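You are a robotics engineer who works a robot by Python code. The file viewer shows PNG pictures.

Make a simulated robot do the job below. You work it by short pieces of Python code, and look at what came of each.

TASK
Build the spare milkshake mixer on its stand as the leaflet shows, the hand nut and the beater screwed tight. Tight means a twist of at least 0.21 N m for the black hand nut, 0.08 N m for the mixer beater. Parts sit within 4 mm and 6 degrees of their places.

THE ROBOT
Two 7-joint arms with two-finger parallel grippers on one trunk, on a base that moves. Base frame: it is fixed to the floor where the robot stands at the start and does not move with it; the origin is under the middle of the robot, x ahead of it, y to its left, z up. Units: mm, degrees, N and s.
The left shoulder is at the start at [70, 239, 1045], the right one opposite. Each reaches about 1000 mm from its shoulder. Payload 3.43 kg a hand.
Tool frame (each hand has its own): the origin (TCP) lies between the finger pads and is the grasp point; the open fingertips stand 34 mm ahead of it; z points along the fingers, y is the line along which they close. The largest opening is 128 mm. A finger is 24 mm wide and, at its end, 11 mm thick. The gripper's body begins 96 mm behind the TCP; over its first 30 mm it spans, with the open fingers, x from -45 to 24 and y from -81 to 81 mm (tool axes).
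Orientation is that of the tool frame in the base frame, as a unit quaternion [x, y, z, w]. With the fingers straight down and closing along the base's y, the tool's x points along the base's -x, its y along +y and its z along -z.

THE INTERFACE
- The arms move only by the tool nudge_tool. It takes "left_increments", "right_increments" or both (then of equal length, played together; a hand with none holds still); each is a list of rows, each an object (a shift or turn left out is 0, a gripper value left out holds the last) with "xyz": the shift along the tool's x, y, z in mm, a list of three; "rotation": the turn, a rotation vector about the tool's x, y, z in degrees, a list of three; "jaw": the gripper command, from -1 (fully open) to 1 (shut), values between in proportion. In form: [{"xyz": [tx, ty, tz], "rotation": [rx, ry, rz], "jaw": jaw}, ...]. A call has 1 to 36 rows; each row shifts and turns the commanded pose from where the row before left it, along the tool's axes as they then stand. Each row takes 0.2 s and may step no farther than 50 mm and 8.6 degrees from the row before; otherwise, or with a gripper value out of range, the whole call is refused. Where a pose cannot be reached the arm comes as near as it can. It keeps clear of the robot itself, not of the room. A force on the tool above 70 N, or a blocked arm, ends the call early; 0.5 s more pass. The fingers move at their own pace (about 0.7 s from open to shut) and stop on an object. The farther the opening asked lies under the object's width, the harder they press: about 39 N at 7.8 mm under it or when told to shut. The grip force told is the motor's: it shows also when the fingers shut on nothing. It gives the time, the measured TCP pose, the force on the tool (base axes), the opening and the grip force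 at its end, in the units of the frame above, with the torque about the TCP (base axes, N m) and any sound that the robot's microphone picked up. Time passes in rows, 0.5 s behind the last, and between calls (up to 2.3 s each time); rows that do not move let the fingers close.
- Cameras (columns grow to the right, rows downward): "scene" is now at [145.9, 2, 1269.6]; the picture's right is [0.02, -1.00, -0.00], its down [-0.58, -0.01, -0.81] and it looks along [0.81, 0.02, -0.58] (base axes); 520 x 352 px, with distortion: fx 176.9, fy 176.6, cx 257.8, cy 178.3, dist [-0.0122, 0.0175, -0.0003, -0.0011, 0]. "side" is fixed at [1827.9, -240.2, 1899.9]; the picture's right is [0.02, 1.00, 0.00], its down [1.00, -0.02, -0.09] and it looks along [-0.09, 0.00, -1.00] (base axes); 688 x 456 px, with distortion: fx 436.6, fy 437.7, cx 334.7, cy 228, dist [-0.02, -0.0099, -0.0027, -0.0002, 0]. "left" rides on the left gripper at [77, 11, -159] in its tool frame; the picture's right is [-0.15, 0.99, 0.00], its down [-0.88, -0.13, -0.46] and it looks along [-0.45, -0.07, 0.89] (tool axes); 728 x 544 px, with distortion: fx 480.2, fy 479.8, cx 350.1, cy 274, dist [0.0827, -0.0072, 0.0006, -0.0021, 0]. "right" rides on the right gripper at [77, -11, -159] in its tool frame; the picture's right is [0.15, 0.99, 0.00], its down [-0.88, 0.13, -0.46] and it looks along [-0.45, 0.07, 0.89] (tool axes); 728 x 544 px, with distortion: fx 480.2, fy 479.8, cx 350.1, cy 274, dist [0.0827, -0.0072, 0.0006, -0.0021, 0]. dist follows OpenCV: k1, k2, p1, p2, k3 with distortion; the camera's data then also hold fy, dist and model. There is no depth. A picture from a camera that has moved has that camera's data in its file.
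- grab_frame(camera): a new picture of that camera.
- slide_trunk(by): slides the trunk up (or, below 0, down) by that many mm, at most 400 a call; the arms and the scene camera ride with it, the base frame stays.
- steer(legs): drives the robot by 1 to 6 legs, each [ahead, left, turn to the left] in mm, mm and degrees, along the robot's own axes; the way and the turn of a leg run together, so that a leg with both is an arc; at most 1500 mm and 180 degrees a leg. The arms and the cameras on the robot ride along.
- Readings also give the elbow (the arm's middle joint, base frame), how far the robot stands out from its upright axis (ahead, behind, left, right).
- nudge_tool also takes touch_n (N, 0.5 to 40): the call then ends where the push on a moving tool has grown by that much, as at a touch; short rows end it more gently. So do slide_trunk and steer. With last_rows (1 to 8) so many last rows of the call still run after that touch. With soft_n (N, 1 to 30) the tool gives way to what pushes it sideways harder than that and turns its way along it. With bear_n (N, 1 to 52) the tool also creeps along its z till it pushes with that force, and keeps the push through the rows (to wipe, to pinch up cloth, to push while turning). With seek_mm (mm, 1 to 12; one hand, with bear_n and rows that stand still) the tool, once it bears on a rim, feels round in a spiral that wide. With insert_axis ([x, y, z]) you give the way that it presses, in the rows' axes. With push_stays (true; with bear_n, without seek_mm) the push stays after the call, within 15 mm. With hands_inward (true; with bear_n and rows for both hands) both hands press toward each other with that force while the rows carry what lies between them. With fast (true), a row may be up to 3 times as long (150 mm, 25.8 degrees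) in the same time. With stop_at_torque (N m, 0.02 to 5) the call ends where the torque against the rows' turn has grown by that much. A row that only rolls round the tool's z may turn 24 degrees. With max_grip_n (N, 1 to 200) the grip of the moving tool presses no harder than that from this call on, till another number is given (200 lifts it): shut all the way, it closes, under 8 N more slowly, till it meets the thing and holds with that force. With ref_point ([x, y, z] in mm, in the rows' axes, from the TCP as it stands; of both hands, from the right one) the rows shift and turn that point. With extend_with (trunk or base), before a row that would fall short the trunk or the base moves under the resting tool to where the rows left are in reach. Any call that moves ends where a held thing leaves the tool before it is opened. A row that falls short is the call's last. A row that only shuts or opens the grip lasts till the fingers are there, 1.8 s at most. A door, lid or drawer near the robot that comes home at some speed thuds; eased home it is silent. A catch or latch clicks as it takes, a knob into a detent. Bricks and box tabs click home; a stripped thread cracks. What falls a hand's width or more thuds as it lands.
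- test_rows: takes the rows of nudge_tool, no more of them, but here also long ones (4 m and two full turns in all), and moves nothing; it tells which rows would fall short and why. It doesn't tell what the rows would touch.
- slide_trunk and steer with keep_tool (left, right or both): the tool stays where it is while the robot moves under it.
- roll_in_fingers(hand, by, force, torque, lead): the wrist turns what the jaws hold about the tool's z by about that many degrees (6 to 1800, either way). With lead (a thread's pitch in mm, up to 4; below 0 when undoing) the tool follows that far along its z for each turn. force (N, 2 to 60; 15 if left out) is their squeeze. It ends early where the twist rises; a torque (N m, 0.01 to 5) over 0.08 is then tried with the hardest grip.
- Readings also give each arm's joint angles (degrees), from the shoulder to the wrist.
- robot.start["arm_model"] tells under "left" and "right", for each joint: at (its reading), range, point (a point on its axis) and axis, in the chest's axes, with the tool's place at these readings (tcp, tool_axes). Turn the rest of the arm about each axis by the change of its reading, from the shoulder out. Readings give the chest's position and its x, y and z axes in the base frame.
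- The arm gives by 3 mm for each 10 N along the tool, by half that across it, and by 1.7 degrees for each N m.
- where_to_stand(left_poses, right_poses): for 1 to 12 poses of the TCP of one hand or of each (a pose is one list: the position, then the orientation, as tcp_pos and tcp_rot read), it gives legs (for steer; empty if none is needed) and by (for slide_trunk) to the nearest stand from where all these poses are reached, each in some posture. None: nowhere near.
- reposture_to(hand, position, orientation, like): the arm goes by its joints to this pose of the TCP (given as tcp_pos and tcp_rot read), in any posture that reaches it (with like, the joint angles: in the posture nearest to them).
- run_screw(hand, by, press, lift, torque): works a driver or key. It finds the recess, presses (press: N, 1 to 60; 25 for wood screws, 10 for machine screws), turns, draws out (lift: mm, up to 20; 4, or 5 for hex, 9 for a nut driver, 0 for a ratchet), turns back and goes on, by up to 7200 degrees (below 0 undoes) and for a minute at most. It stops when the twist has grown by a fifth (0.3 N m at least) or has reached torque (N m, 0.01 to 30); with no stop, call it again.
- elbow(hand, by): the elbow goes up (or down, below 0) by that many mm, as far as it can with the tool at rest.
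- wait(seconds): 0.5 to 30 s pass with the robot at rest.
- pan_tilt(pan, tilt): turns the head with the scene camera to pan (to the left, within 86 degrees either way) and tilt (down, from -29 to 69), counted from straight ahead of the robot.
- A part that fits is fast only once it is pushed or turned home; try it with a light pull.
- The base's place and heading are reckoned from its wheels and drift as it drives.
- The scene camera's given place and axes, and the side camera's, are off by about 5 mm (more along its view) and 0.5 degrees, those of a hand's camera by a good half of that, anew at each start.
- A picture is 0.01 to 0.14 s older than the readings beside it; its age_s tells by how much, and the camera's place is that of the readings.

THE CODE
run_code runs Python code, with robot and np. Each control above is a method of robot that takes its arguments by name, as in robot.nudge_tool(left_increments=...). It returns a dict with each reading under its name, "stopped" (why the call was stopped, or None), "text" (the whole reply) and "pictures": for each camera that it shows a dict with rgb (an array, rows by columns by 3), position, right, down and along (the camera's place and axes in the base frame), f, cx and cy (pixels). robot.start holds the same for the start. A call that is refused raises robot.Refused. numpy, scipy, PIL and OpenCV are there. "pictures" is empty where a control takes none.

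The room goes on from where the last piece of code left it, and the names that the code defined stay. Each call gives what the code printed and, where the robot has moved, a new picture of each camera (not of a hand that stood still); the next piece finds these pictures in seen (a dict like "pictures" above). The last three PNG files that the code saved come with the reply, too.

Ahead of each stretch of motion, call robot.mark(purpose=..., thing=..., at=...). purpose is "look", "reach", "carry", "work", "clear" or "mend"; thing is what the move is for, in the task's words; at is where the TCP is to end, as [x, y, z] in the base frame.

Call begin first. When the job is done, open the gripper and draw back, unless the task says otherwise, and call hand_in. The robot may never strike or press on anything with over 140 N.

Request:
begin()

```text
The code runs in /workdir/runs/start0.
t: 0.0
left_tcp_pos: [563.2, 245.7, 945.6]
left_tcp_rot: [-0.001, 1.0, 0.0, 0.0]
left_contact_force: [0.2, 0.2, 0.2]
left_ft_torque: [-0.02, 0.01, -0.01]
left_finger_gap: 128.1
left_grip_force: 0.2
left_joint angles: [86.0, 42.7, -61.6, 107.9, 95.2, -115.2, 65.6]
left_elbow: [407.7, 510.1, 1035.2]
right_tcp_pos: [468.6, -230.4, 1005.9]
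right_tcp_rot: [0.0, 1.0, -0.001, -0.001]
right_contact_force: [0.3, -0.2, -0.1]
right_ft_torque: [0.02, -0.02, 0.0]
right_finger_gap: 127.8
right_grip_force: 0.1
right_joint angles: [95.4, 45.1, -61.4, 120.9, -68.7, 115.1, -98.5]
right_elbow: [390.7, -523.3, 1089.9]
trunk travel left (down, up): [-525.0, 415.0]
robot x, y, heading: [-2.6, -0.9, 0.2]
stands out: [617.0, 299.0, 592.0, 604.0]
chest position: [4.1, 0.2, 1044.5]
chest axes: [[1.0, 0.0, -0.0041], [0.0, 1.0, 0.0], [0.0041, 0.0, 1.0]]
head pan, tilt: [1.2, 35.3]
at 0 s; pictures: scene, right, left, side
```

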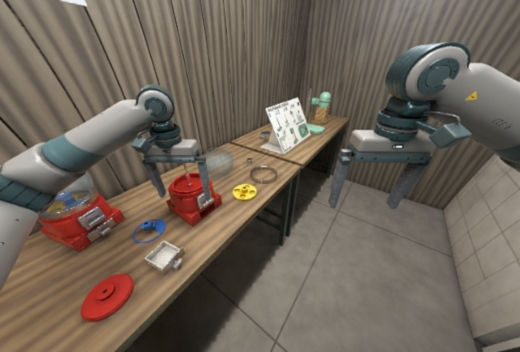

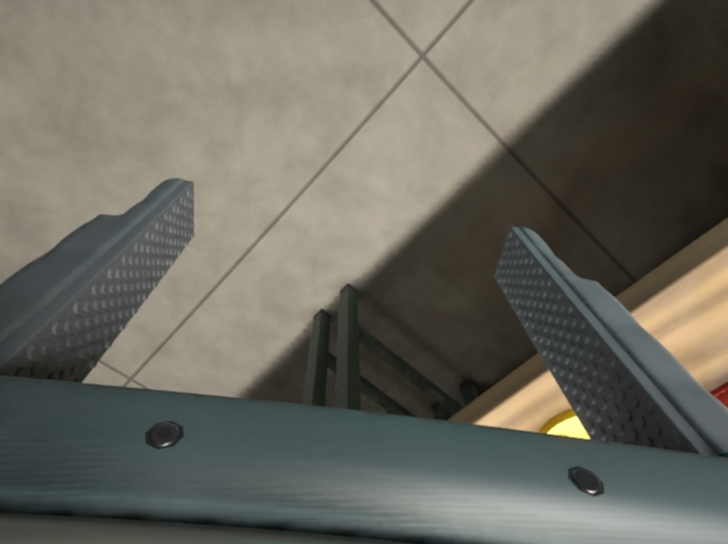

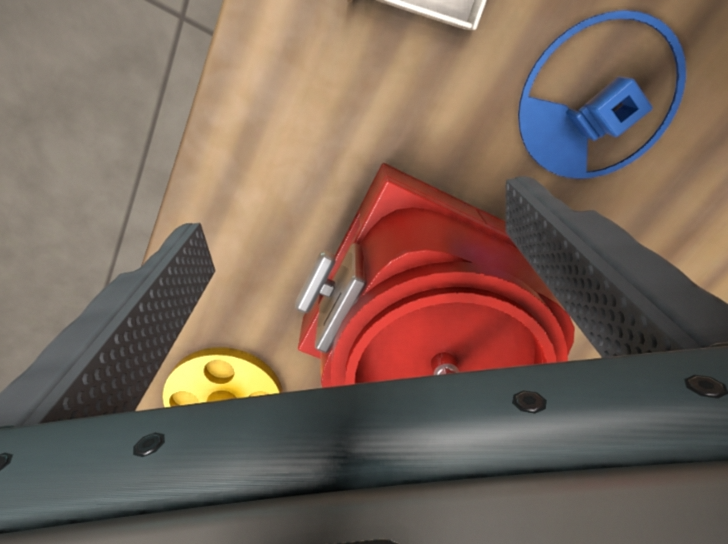

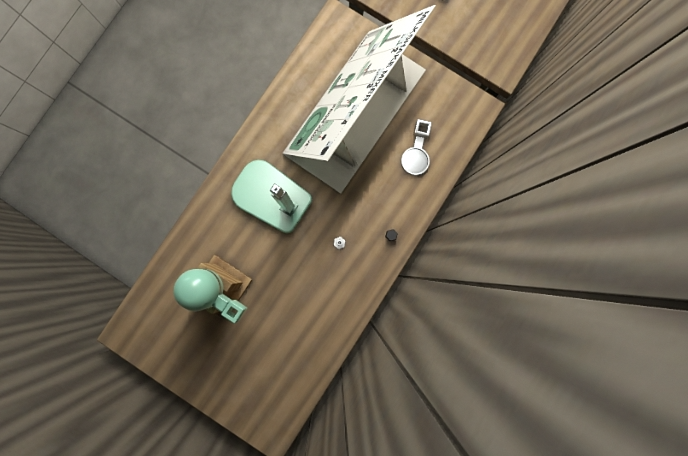

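```python
from PIL import Image
import cv2, json
print(robot.start.keys())
print(robot.start['pictures']['side'].keys())
for k,v in robot.start['pictures'].items():
    print(k,{a:b for a,b in v.items() if a!='rgb'})
print(robot.start['arm_model'])
def crop(p,box,s,name):
    im=Image.fromarray(np.asarray(p['rgb']).astype(np.uint8)).crop(box)
    im=im.resize((int(im.width*s),int(im.height*s)),Image.BICUBIC); im.save(name)
P=robot.start['pictures']
crop(P['side'],(150,0,480,340),3.5,'a.png')
crop(P['scene'],(220,70,370,200),7,'b.png')
```

```text
dict_keys(['stopped', 'text', 't', 'left_tcp_pos', 'left_tcp_rot', 'left_contact_force', 'left_ft_torque', 'left_finger_gap', 'left_grip_force', 'left_joint angles', 'left_elbow', 'right_tcp_pos', 'right_tcp_rot', 'right_contact_force', 'right_ft_torque', 'right_finger_gap', 'right_grip_force', 'right_joint angles', 'right_elbow', 'trunk travel left (down, up)', 'robot x, y, heading', 'stands out', 'chest position', 'chest axes', 'head pan, tilt', 'pictures', 'arm_model'])
dict_keys(['position', 'right', 'down', 'along', 'f', 'cx', 'cy', 'fy', 'dist', 'model', 'age_s', 'rgb'])
scene {'position': array([ 145.9,    2. , 1269.6]), 'right': array([ 2.150e-02, -9.998e-01, -1.000e-04]), 'down': array([-0.5815, -0.0124, -0.8135]), 'along': array([ 0.8133,  0.0175, -0.5816]), 'f': 176.9, 'cx': 257.8, 'cy': 178.3, 'fy': 176.6, 'dist': array([-0.0122,  0.0175, -0.0003, -0.0011,  0.    ]), 'model': 'radial', 'age_s': 0.026}
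right {'position': array([ 391.6, -241.8, 1165.9]), 'right': array([-1.475e-01,  9.891e-01,  1.000e-04]), 'down': array([0.8803, 0.1311, 0.456 ]), 'along': array([ 0.451 ,  0.0674, -0.89  ]), 'f': 480.2, 'cx': 350.1, 'cy': 274.0, 'fy': 479.8, 'dist': array([ 0.0827, -0.0072,  0.0006, -0.0021,  0.    ]), 'model': 'radial', 'age_s': 0.026}
left {'position': array([ 486.9,  258.3, 1103.3]), 'right': array([ 1.456e-01,  9.893e-01, -5.000e-04]), 'down': array([ 0.8819, -0.1296,  0.4532]), 'along': array([ 0.4483, -0.0664, -0.8914]), 'f': 480.2, 'cx': 350.1, 'cy': 274.0, 'fy': 479.8, 'dist': array([ 0.0827, -0.0072,  0.0006, -0.0021,  0.    ]), 'model': 'radial', 'age_s': 0.024}
side {'position': array([1827.9, -240.2, 1899.9]), 'right': array([0.0241, 0.9997, 0.    ]), 'down': array([ 0.9957, -0.024 , -0.0897]), 'along': array([-0.0897,  0.0022, -0.996 ]), 'f': 436.6, 'cx': 334.7, 'cy': 228.0, 'fy': 437.7, 'dist': array([-0.02  , -0.0099, -0.0027, -0.0002,  0.    ]), 'model': 'radial', 'age_s': 0.099}
{'left': {'at': [86.02, 42.7, -61.64, 107.87, 95.17, -115.22, 65.56], 'range': [[-66.0, 170.0], [-23.0, 147.0], [-147.0, 147.0], [2.0, 144.0], [-164.0, 164.0], [-115.0, 115.0], [-172.0, 172.0]], 'point': [[65.8, 163.3, 0.6], [65.8, 239.4, 0.6], [160.0, 326.6, -5.5], [400.4, 508.9, -5.7], [469.4, 434.7, 43.3], [554.4, 246.2, 141.4], [554.8, 246.2, 86.4]], 'axis': [[0.0, -1.0, 0.0], [0.0653, 0.0, 0.9979], [-0.7334, -0.6781, 0.048], [0.2639, -0.3491, -0.8992], [-0.3712, 0.8237, -0.4287], [-0.9104, -0.4137, -0.0065], [-0.007, -0.0001, 1.0]], 'slides': [False, False, False, False, False, False, False], 'tcp': [556.0, 246.2, -94.6], 'tool_axes': [[-1.0, 0.0, -0.007], [0.0, 1.0, 0.0001], [0.007, 0.0001, -1.0]]}, 'right': {'at': [95.43, 45.11, -61.43, 120.88, -68.69, 115.12, -98.47], 'range':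 [[-66.0, 170.0], [-23.0, 147.0], [-147.0, 147.0], [2.0, 144.0], [-164.0, 164.0], [-115.0, 115.0], [-172.0, 172.0]], 'point': [[65.8, -163.3, 0.6], [65.8, -239.4, 0.6], [156.0, -330.5, 9.6], [385.3, -522.7, 48.0], [428.6, -435.7, 104.7], [458.5, -230.7, 202.1], [458.9, -230.7, 147.1]], 'axis': [[0.0, -1.0, 0.0], [0.0986, 0.0, -0.9951], [0.7023, -0.7084, 0.0696], [-0.4237, -0.3375, 0.8405], [0.1305, 0.8956, 0.4254], [-0.989, 0.1474, -0.0071], [0.0071, 0.0, -1.0]], 'slides': [False, False, False, False, False, False, False], 'tcp': [460.2, -230.7, -33.9], 'tool_axes': [[-1.0, 0.0002, -0.0071], [0.0002, 1.0, 0.0], [0.0071, 0.0, -1.0]]}}
at 0 s; pictures: a.png, b.png
```

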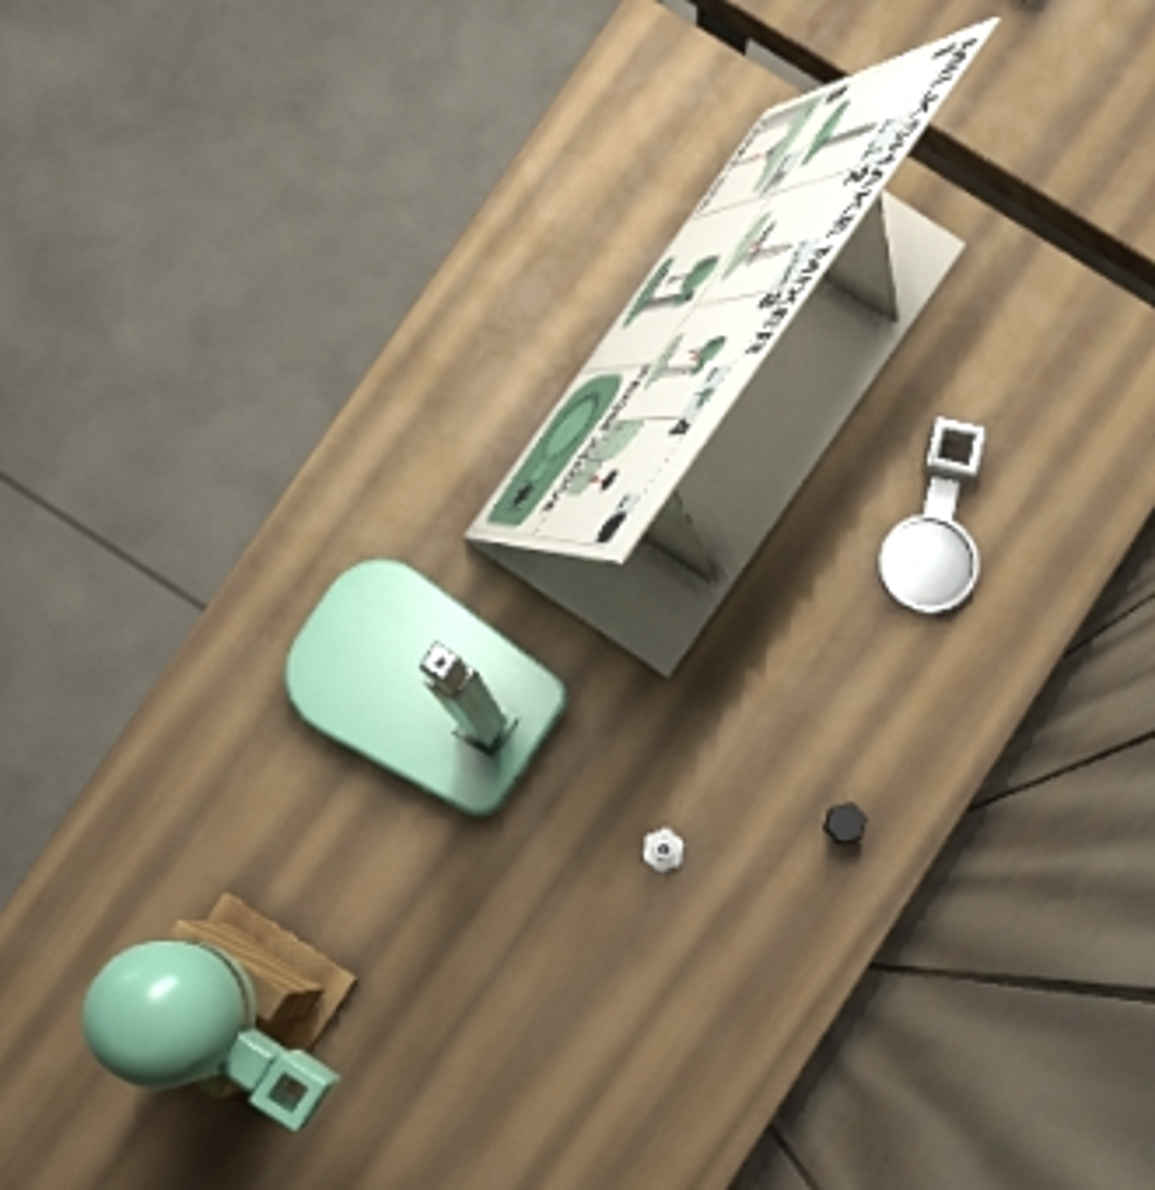

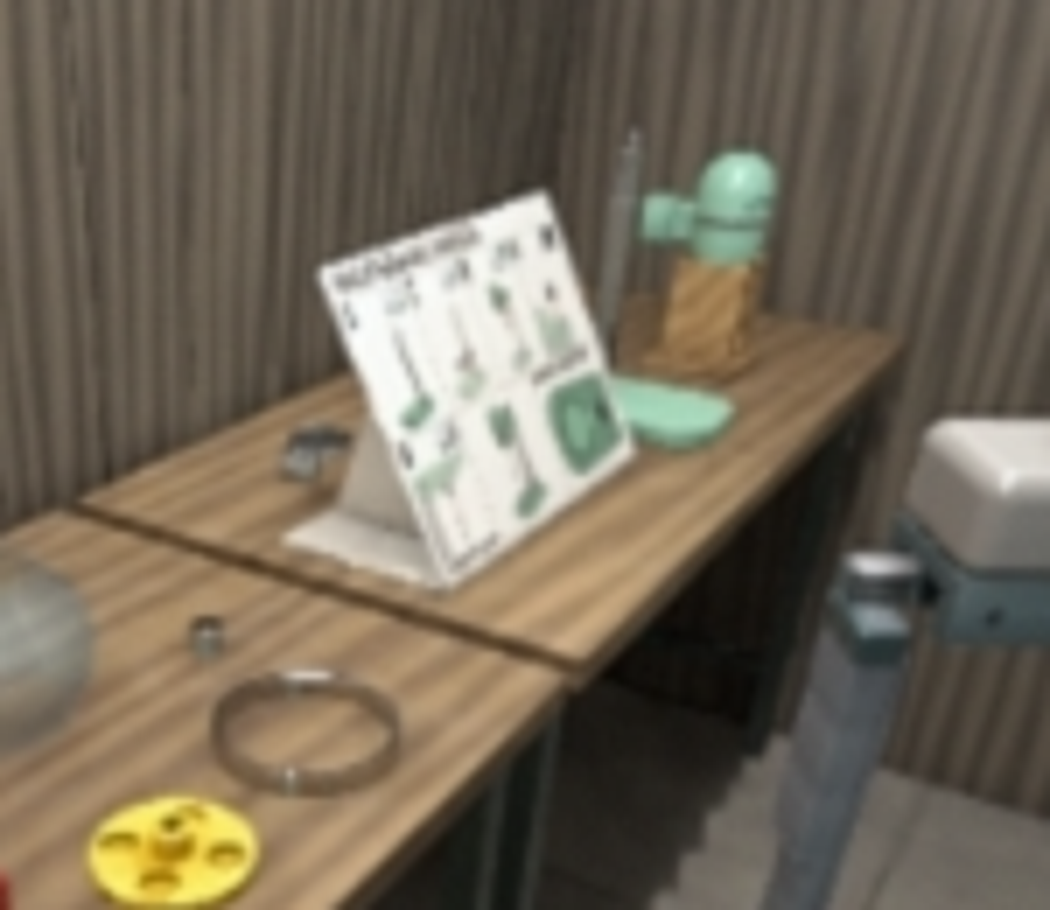

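```python
from scipy.spatial.transform import Rotation as Rot
np.set_printoptions(precision=1,suppress=True,linewidth=160)
def K_(p): return np.array([[p['f'],0,p['cx']],[0,p.get('fy',p['f']),p['cy']],[0,0,1.]])
def Rc(p):
    R=np.array([p['right'],p['down'],p['along']],float)
    U,S,Vt=np.linalg.svd(R); return U@Vt
def ray(p,u,v):
    n=cv2.undistortPoints(np.array([[[u,v]]],float),K_(p),np.array(p['dist'],float))[0,0]
    d=Rc(p).T@np.array([n[0],n[1],1.]); return np.array(p['position'],float),d/np.linalg.norm(d)
def onz(p,u,v,z):
    o,d=ray(p,u,v); return o+d*(z-o[2])/d[2]
def proj(p,X):
    X=np.atleast_2d(np.array(X,float)); c=(X-np.array(p['position']))@Rc(p).T
    uv,_=cv2.projectPoints(c,np.zeros(3),np.zeros(3),K_(p),np.array(p['dist'],float)); return uv[:,0,:].squeeze()
def tri(*obs):
    A=np.zeros((3,3));b=np.zeros(3);L=[]
    for p,u,v in obs:
        o,d=ray(p,u,v);M=np.eye(3)-np.outer(d,d);A+=M;b+=M@o;L.append((o,M))
    X=np.linalg.solve(A,b); return X,np.array([np.linalg.norm(M@(X-o)) for o,M in L])
S0=P['side'];C0=P['scene']
a=lambda x,y:(S0,150+(x+.5)/3.5-.5,(y+.5)/3.5-.5)
b=lambda x,y:(C0,220+(x+.5)/7-.5,70+(y+.5)/7-.5)
print('leaf TL',tri(a(998,18),b(320,268)))
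print('leaf TR',tri(a(622,562),b(545,192)))
print('leaf BR',tri(a(467,538),b(637,452)))
print('leaf BL',tri(a(765,110),b(447,587)))
print('leaf base back L',tri(a(965,243),b(285,540)))
print('table corner',tri((S0,98,340),b(903,338)))
print('post top',tri(a(440,662),b(632,132)))
print('head',tri(a(160,1012),b(738,185)))
for z in (760,780,800):
    print(z,[onz(S0,*uv,z)[:2] for uv in [(98,340),(334,0),(272,455),(507,103)]])
```

```text
leaf TL (array([1264.1,  -13.6,  996.6]), array([5.9, 5.9]))
leaf TR (array([1600.8, -258.9,  993. ]), array([8.8, 8.8]))
leaf BR (array([1513.6, -382.7,  733.5]), array([9.5, 9.5]))
leaf BL (array([1173.8, -136.2,  735.7]), array([5.6, 5.6]))
leaf base back L (array([1285.7,   17.2,  729.8]), array([8.3, 8.3]))
table corner (array([2006.6, -887.3,  717.6]), array([7., 7.]))
post top (array([1668. , -361.3, 1041.3]), array([6.8, 6.8]))
head (array([1865. , -551.8,  950.4]), array([9., 9.]))
760 [array([2001.7, -856.8]), array([1096. , -224.4]), array([2296.7, -409.9]), array([1399.1,  235.8])]
780 [array([1998.7, -846. ]), array([1108.9, -224.7]), array([2288.5, -406.9]), array([1406.7,  227.5])]
800 [array([1995.6, -835.2]), array([1121.7, -225. ]), array([2280.3, -404. ]), array([1414.2,  219.1])]
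at 0 s; pictures: none, as the robot has not moved
```

```python
z=725
c=[onz(S0,*uv,z)[:2] for uv in [(98,340),(334,0),(272,455),(507,103)]]
print(c); d=c[0]-c[1]; print(np.degrees(np.arctan2(d[1],d[0])))
d=c[2]-c[3]; print(np.degrees(np.arctan2(d[1],d[0])))
th=np.radians(54.9)
N=np.array([np.cos(th),np.sin(th),0]);U=np.array([np.sin(th),-np.cos(th),0]);Z=np.array([0,0,1.])
def T(X): X=np.array(X,float); return np.array([X[:2]@U[:2],X[:2]@N[:2],X[2] if len(X)>2 else 0])
def B(u,n,z): return u*U+n*N+z*Z
print([T(x) for x in c])
for nm,uv,z in [('cuprest sq',a(955,445),760),('cuprest disc',a(928,563),735),('nut',a(845,822),750),('beater',a(663,850),745),('post',a(440,662),1040),('head',a(160,1012),950),('headsock',a(290,1092),920)]:
    X=onz(*uv,z);print(nm,X,T(X))
print('floor')
for uv in [(330,176),(440,205),(452,250),(465,335),(500,352)]:
    X=onz(C0,*uv,0);print(uv,X,T(X))
for uv in [(0,198),(65,84),(127,0),(125,285)]:
    X=onz(S0,*uv,0);print(uv,X,T(X))
for uv in [(125,352),(300,166),(200,270)]:
    X=onz(C0,*uv,725);print(uv,X,T(X))
crop(C0,(0,0,520,352),2.5,'a.png')
def rect(p,TL,TR,BL,W,H):
    xs,ys=np.meshgrid(np.linspace(-.03,1.03,W),np.linspace(-.03,1.03,H))
    X=TL+xs[...,None]*(TR-TL)+ys[...,None]*(BL-TL)
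    uv=proj(p,X.reshape(-1,3)).reshape(H,W,2).astype(np.float32)
    return cv2.remap(np.asarray(p['rgb']).astype(np.uint8),uv[...,0],uv[...,1],cv2.INTER_CUBIC)
src=np.float32([a(998,18)[1:],a(622,562)[1:],a(467,538)[1:],a(765,110)[1:]])
Hm=cv2.getPerspectiveTransform(src,np.float32([[20,20],[1220,20],[1220,880],[20,880]]))
Image.fromarray(cv2.warpPerspective(S0['rgb'].astype(np.uint8),Hm,(1240,900),flags=cv2.INTER_CUBIC)).save('b.png')
```

```text
[array([2007.1, -875.7]), array([1073.6, -223.9]), array([2311.1, -415.1]), array([1386. ,  250.4])]
-34.92524899709189
-35.73139596149393
[array([2145.6,  437.6,    0. ]), array([1007.1,  434.1,    0. ]), array([2129.6,  989.3,    0. ]), array([ 989.9, 1001.8,    0. ])]
cuprest sq [1459.7    4.   760. ] [1191.9  842.6  760. ]
cuprest disc [1544.8  -15.6  735. ] [1272.8  875.5  735. ]
nut [1745.2  -89.2  750. ] [1479.1  930.5  750. ]
beater [1762.6 -227.   745. ] [1572.6  827.8  745. ]
post [1669.4 -354.7 1040. ] [1569.8  669.7 1040. ]
head [1867.1 -542.8  950. ] [1839.7  629.5  950. ]
headsock [1920.5 -469.5  920. ] [1841.2  720.2  920. ]
floor
(330, 176) [1990.4 -868.5    0. ] [2127.8  433.9    0. ]
(440, 205) [ 1493.5 -1819.1     0. ] [2267.9 -629.5    0. ]
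(452, 250) [  989.1 -1497.9     0. ] [1670.5 -656.7    0. ]
(465, 335) [  486.6 -1112.2     0. ] [1037.7 -630.1    0. ]
(500, 352) [  440.2 -1213.7     0. ] [1058.1 -739.9    0. ]
(0, 198) [ 1490.  -1726.3     0. ] [2211.6 -555.6    0. ]
(65, 84) [  973.8 -1447.1     0. ] [1628.8 -624.     0. ]
(127, 0) [  579.4 -1171.9     0. ] [1147.9 -625.6    0. ]
(125, 285) [ 1884.1 -1152.8    -0. ] [2204.3  140.2   -0. ]
(125, 352) [240.4 296.8 725. ] [ 26.1 381.1 725. ]
(300, 166) [1037.1 -226.7  725. ] [978.8 410.8 725. ]
(200, 270) [418.9 185.1 725. ] [236.3 392.4 725. ]
at 0 s; pictures: a.png, b.png
```

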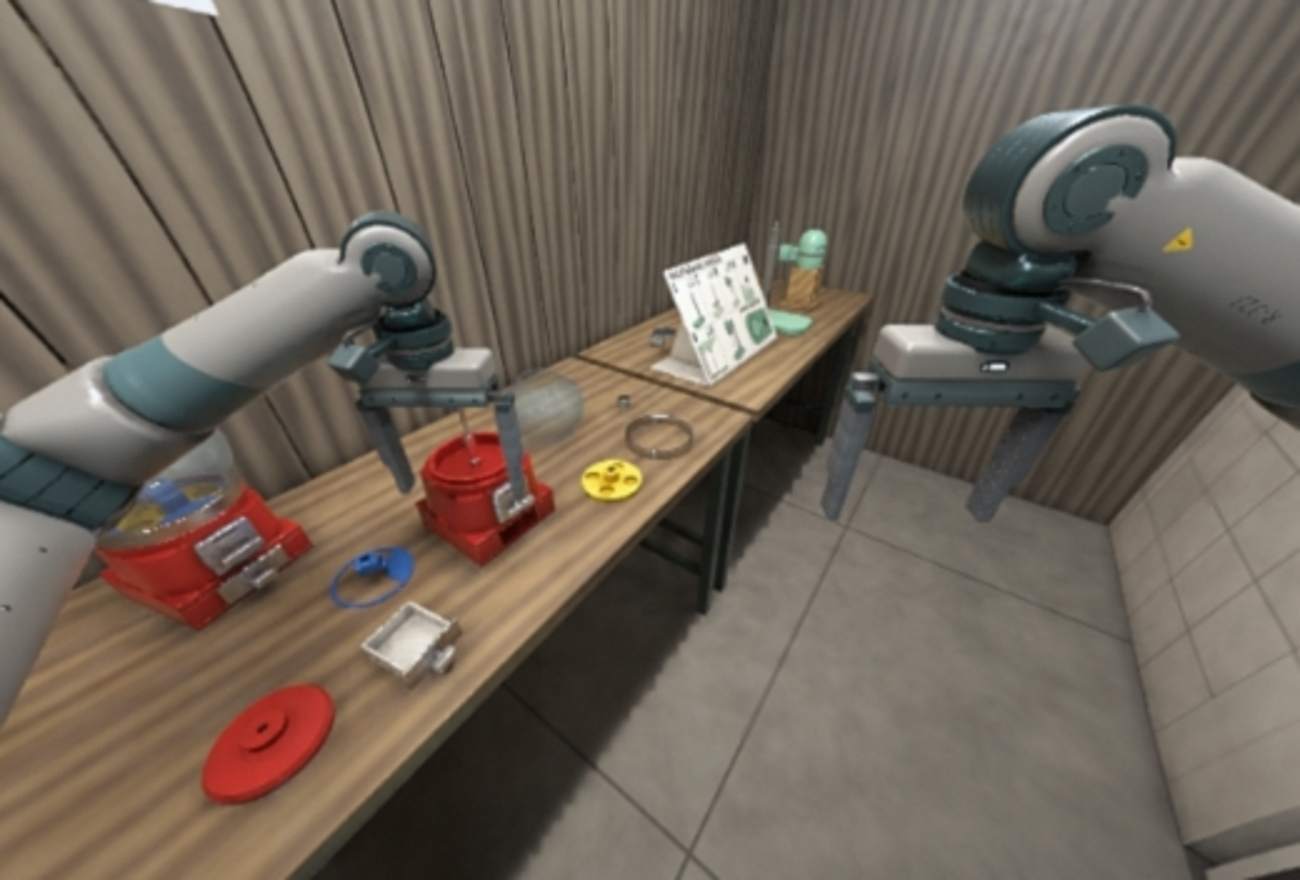

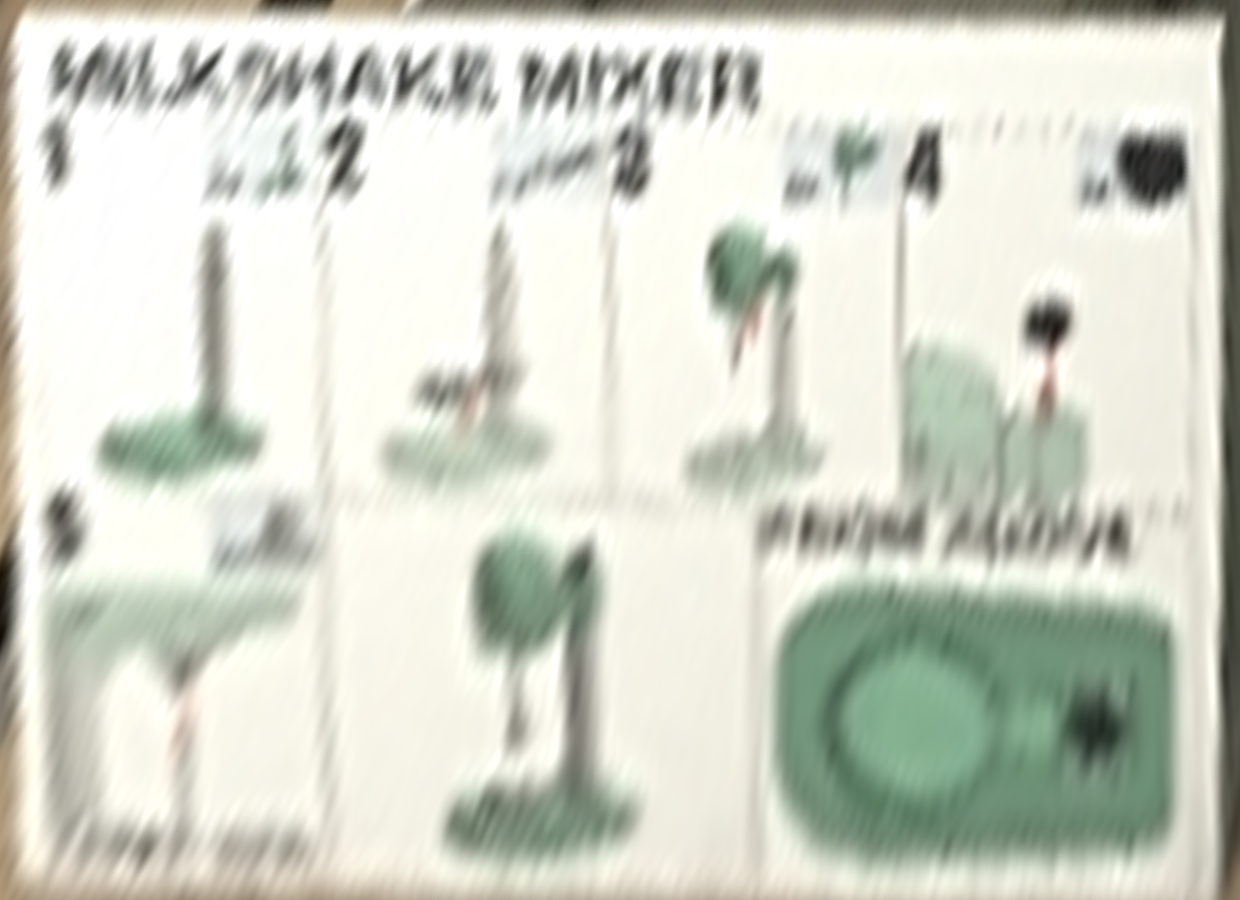

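```python
def show(r,hands=('left','right')):
    print('stopped:',r['stopped'],'t',r['t'])
    for h in hands:
        print(h,'T',T(r[h+'_tcp_pos']),'pos',r[h+'_tcp_pos'],'rot',r[h+'_tcp_rot'],'F',r[h+'_contact_force'],'M',r[h+'_ft_torque'],'gap',r[h+'_finger_gap'],'grip',r[h+'_grip_force'])
        print('   q',r[h+'_joint angles'],'elbowT',T(r[h+'_elbow']))
    x=r['robot x, y, heading'];print('base',x,T(x[:2])[:2],'chest',r['chest position'],'out',r['stands out'])
def leg_to(r,u,n,head):
    x,y,h=r['robot x, y, heading'];d=B(u,n,0)[:2]-np.array([x,y]);dth=np.radians(head-h)
    a_=np.radians(h)+dth/2
    k=1 if abs(dth)<1e-4 else (dth/2)/np.sin(dth/2)
    return [float(k*(d[0]*np.cos(a_)+d[1]*np.sin(a_))),float(k*(-d[0]*np.sin(a_)+d[1]*np.cos(a_))),float(head-h)]
robot.mark(purpose='reach',thing='cup rest',at=list(B(1224,463,1195)))
r=robot.slide_trunk(by=250); show(r)
leg=leg_to(r,300,-70,54.9);print(leg)
r=robot.steer(legs=[leg]); show(r); print(r['text'])
```

```text
stopped: None t 3.7
left T [ 320.2  525.6 1194.8] pos [564.2, 245.9, 1194.8] rot [-0.001, 1.0, 0.0, -0.001] F [0.1, -0.2, 1.1] M [0.03, 0.01, 0.01] gap 128.1 grip 0.0
   q [86.0, 42.7, -61.6, 107.8, 95.3, -115.3, 65.6] elbowT [  38.4  647.9 1283.6]
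right T [ 517.1   79.6 1254.7] pos [468.9, -232.2, 1254.7] rot [0.0, 1.0, -0.001, -0.001] F [0.3, 0.3, 0.8] M [-0.01, 0.01, -0.02] gap 127.8 grip 0.0
   q [95.6, 45.2, -61.5, 120.9, -68.5, 115.1, -98.4] elbowT [ 617.6 -205.1 1340.3]
base [-2.6, -0.9, 0.2] [-1.6 -2.2] chest [5.0, 0.1, 1291.6] out [618.0, 299.0, 592.0, 605.0]
[81.43119002841739, -310.6948329169138, 54.699999999999996]
stopped: None t 6.7
left T [  68.9  499.3 1195. ] pos [343.5, 368.9, 1195.0] rot [-0.454, 0.891, 0.0, -0.001] F [-0.7, -0.5, -0.9] M [0.0, 0.0, 0.0] gap 128.1 grip 0.1
   q [86.2, 42.7, -61.5, 107.9, 95.4, -115.4, 65.7] elbowT [-194.   343.7 1284.5]
right T [ 544.8  396.8 1256.7] pos [673.9, 11.4, 1256.7] rot [-0.454, 0.891, 0.0, -0.001] F [-0.6, 0.5, 0.0] M [0.0, 0.0, 0.01] gap 127.8 grip 0.0
   q [95.7, 45.1, -61.5, 120.9, -68.3, 115.1, -98.3] elbowT [ 835.9  313.3 1342.7]
base [214.6, -230.9, 54.2] [308.3 -65.5] chest [215.7, -228.6, 1293.3] out [617.0, 299.0, 593.0, 604.0]
t: 6.7
left_tcp_pos: [343.5, 368.9, 1195.0]
left_tcp_rot: [-0.454, 0.891, 0.0, -0.001]
left_contact_force: [-0.7, -0.5, -0.9]
left_ft_torque: [0.0, 0.0, 0.0]
left_finger_gap: 128.1
left_grip_force: 0.1
left_joint angles: [86.2, 42.7, -61.5, 107.9, 95.4, -115.4, 65.7]
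left_elbow: [38.9, 392.8, 1284.5]
right_tcp_pos: [673.9, 11.4, 1256.7]
right_tcp_rot: [-0.454, 0.891, 0.0, -0.001]
right_contact_force: [-0.6, 0.5, 0.0]
right_ft_torque: [0.0, 0.0, 0.01]
right_finger_gap: 127.8
right_grip_force: 0.0
right_joint angles: [95.7, 45.1, -61.5, 120.9, -68.3, 115.1, -98.3]
right_elbow: [864.0, -224.3, 1342.7]
trunk travel left (down, up): [-773.0, 167.0]
robot x, y, heading: [214.6, -230.9, 54.2]
stands out: [617.0, 299.0, 593.0, 604.0]
chest position: [215.7, -228.6, 1293.3]
chest axes: [[0.5867, 0.8098, -0.0037], [-0.8098, 0.5867, -0.0005], [0.0018, 0.0033, 1.0]]
head pan, tilt: [1.2, 35.3]
at 7 s; pictures: scene, right, left, side
```

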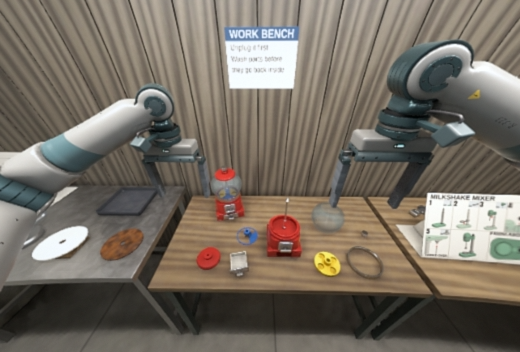

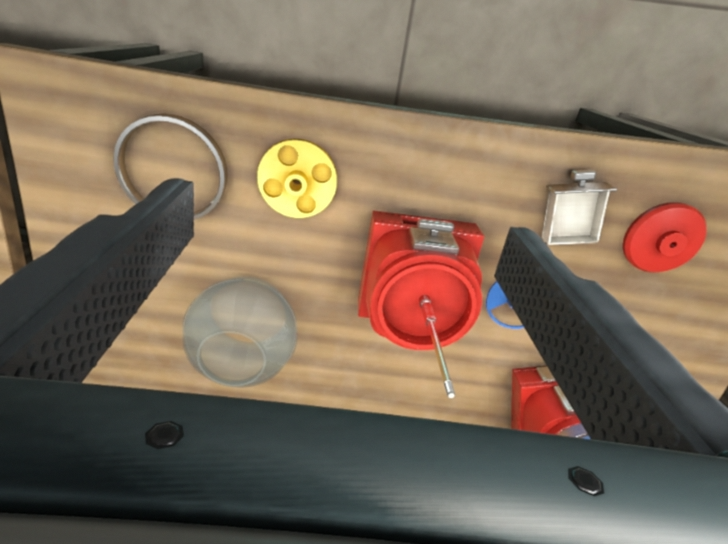

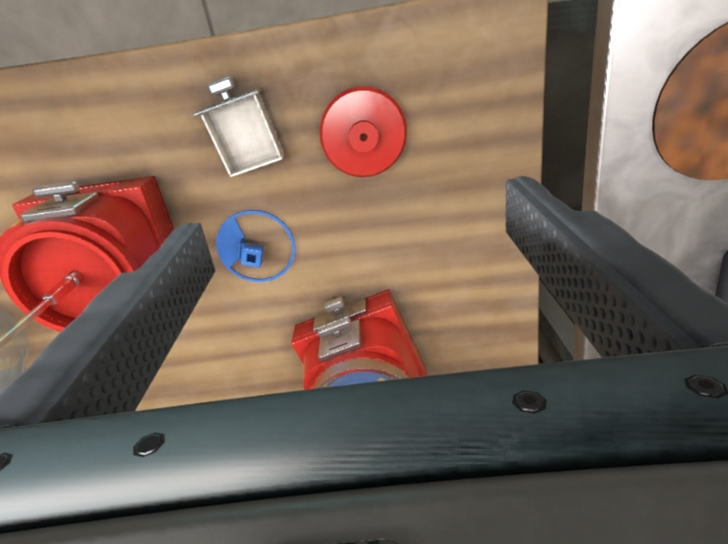

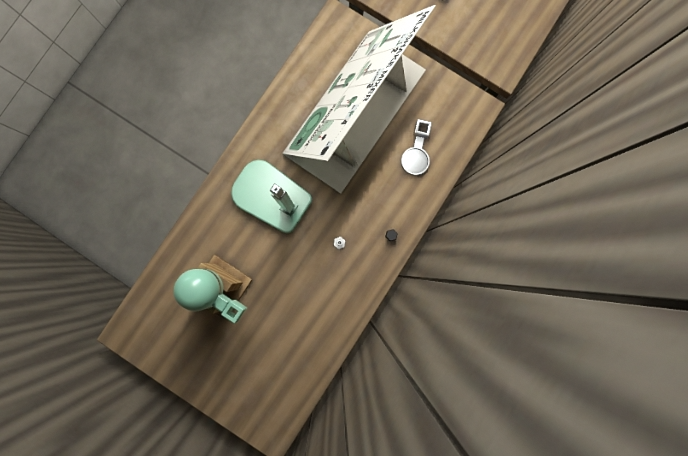

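```python
robot.mark(purpose='reach',thing='cup rest',at=list(B(1230,500,1195)))
leg=leg_to(r,1470,-65,54.9);print(leg)
r=robot.steer(legs=[leg]); show(r)
```

```text
[7.6107911415244365, -1161.638764820244, 0.6999999999999957]
stopped: None t 12.5
left T [1228.6  497.9 1196.3] pos [1291.5, -299.1, 1196.3] rot [-0.466, 0.885, 0.001, -0.001] F [0.2, 0.4, 0.4] M [0.02, 0.0, -0.03] gap 128.1 grip 0.0
   q [86.2, 42.6, -61.6, 107.9, 95.4, -115.4, 65.7] elbowT [ 965.   338.7 1286.7]
right T [1706.1  406.8 1257.1] pos [1629.7, -648.2, 1257.1] rot [-0.466, 0.885, 0.001, -0.001] F [-0.5, -0.6, 0.2] M [0.01, 0.02, 0.02] gap 127.8 grip 0.1
   q [95.7, 45.2, -61.4, 120.9, -68.3, 115.1, -98.3] elbowT [1999.4  332.4 1341. ]
base [1170.5, -900.7, 55.9] [1475.6  -63.9] chest [1179.0, -898.9, 1291.6] out [618.0, 299.0, 590.0, 607.0]
at 12 s; pictures: scene, right, left, side
```

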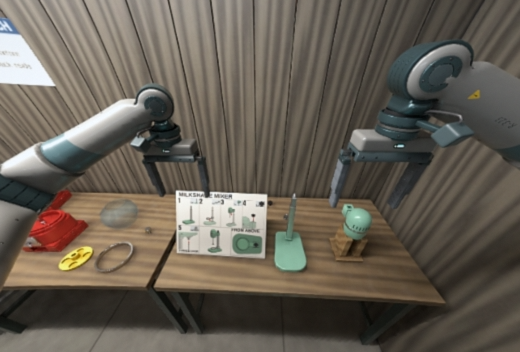

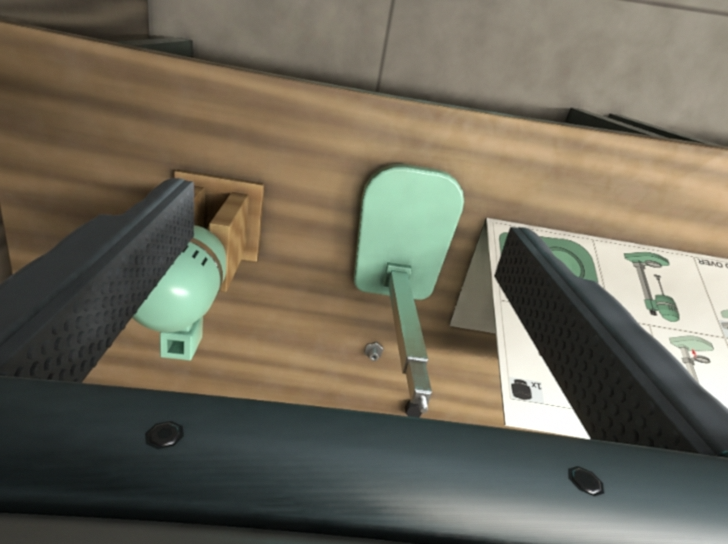

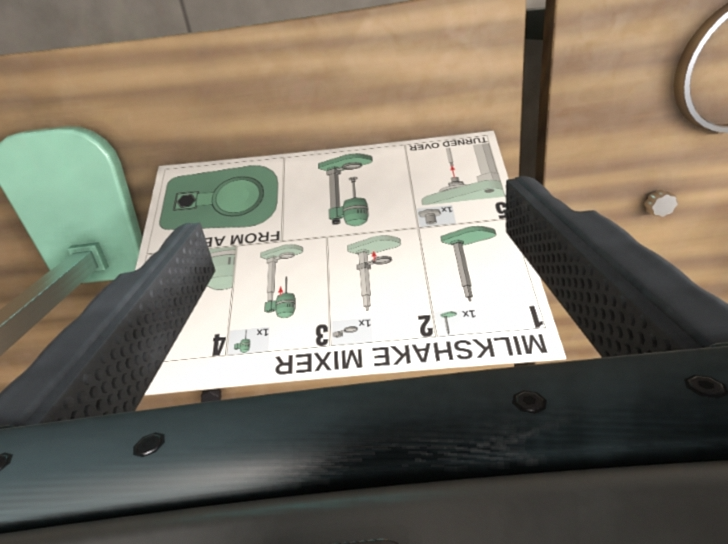

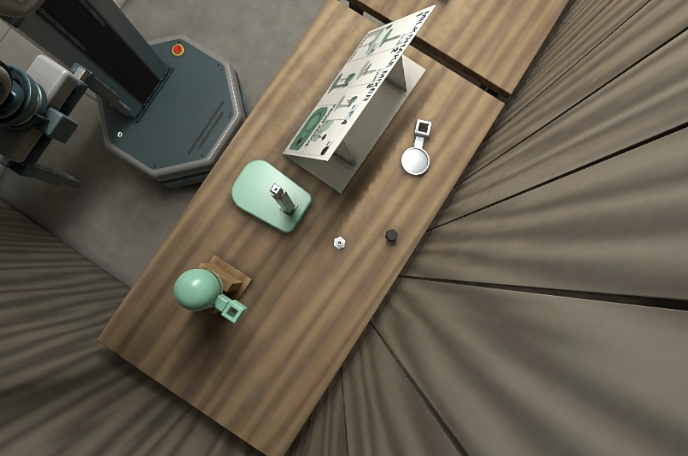

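```python
P1={k:v for k,v in seen.items()}
def stack(cam,n=6):
    ps=[]
    for i in range(n):
        g=robot.grab_frame(camera=cam); ps.append(g['pictures'][cam])
    p=dict(ps[-1]); p['rgb']=np.mean([np.asarray(q['rgb'],float) for q in ps],0); return p
L1=stack('left');R1=stack('right');C1=stack('scene');S1=stack('side')
und=cv2.undistort(L1['rgb'].astype(np.float32),K_(L1),np.array(L1['dist']))
def ud(p,pts): return cv2.undistortPoints(np.array(pts,float)[:,None,:],K_(p),np.array(p['dist'],float),P=K_(p))[:,0,:].astype(np.float32)
src=ud(L1,[(566,359),(117,398),(159,166),(494,131)])
Hm=cv2.getPerspectiveTransform(src,np.float32([[20,20],[1620,20],[1620,1160],[20,1160]]))
W=np.clip(cv2.warpPerspective(und,Hm,(1640,1180),flags=cv2.INTER_LANCZOS4),0,255).astype(np.uint8)
Image.fromarray(W).save('a.png')
def cropr(p,box,s,name,rot=0):
    im=Image.fromarray(np.clip(np.asarray(p['rgb']),0,255).astype(np.uint8)).crop(box)
    im=im.resize((int(im.width*s),int(im.height*s)),Image.LANCZOS).rotate(rot,expand=True); im.save(name)
cropr(R1,(120,150,480,430),4,'b.png')
cropr(C1,(260,180,390,280),9,'c.png')
```

```text
at 12 s; pictures: a.png, b.png, c.png
```

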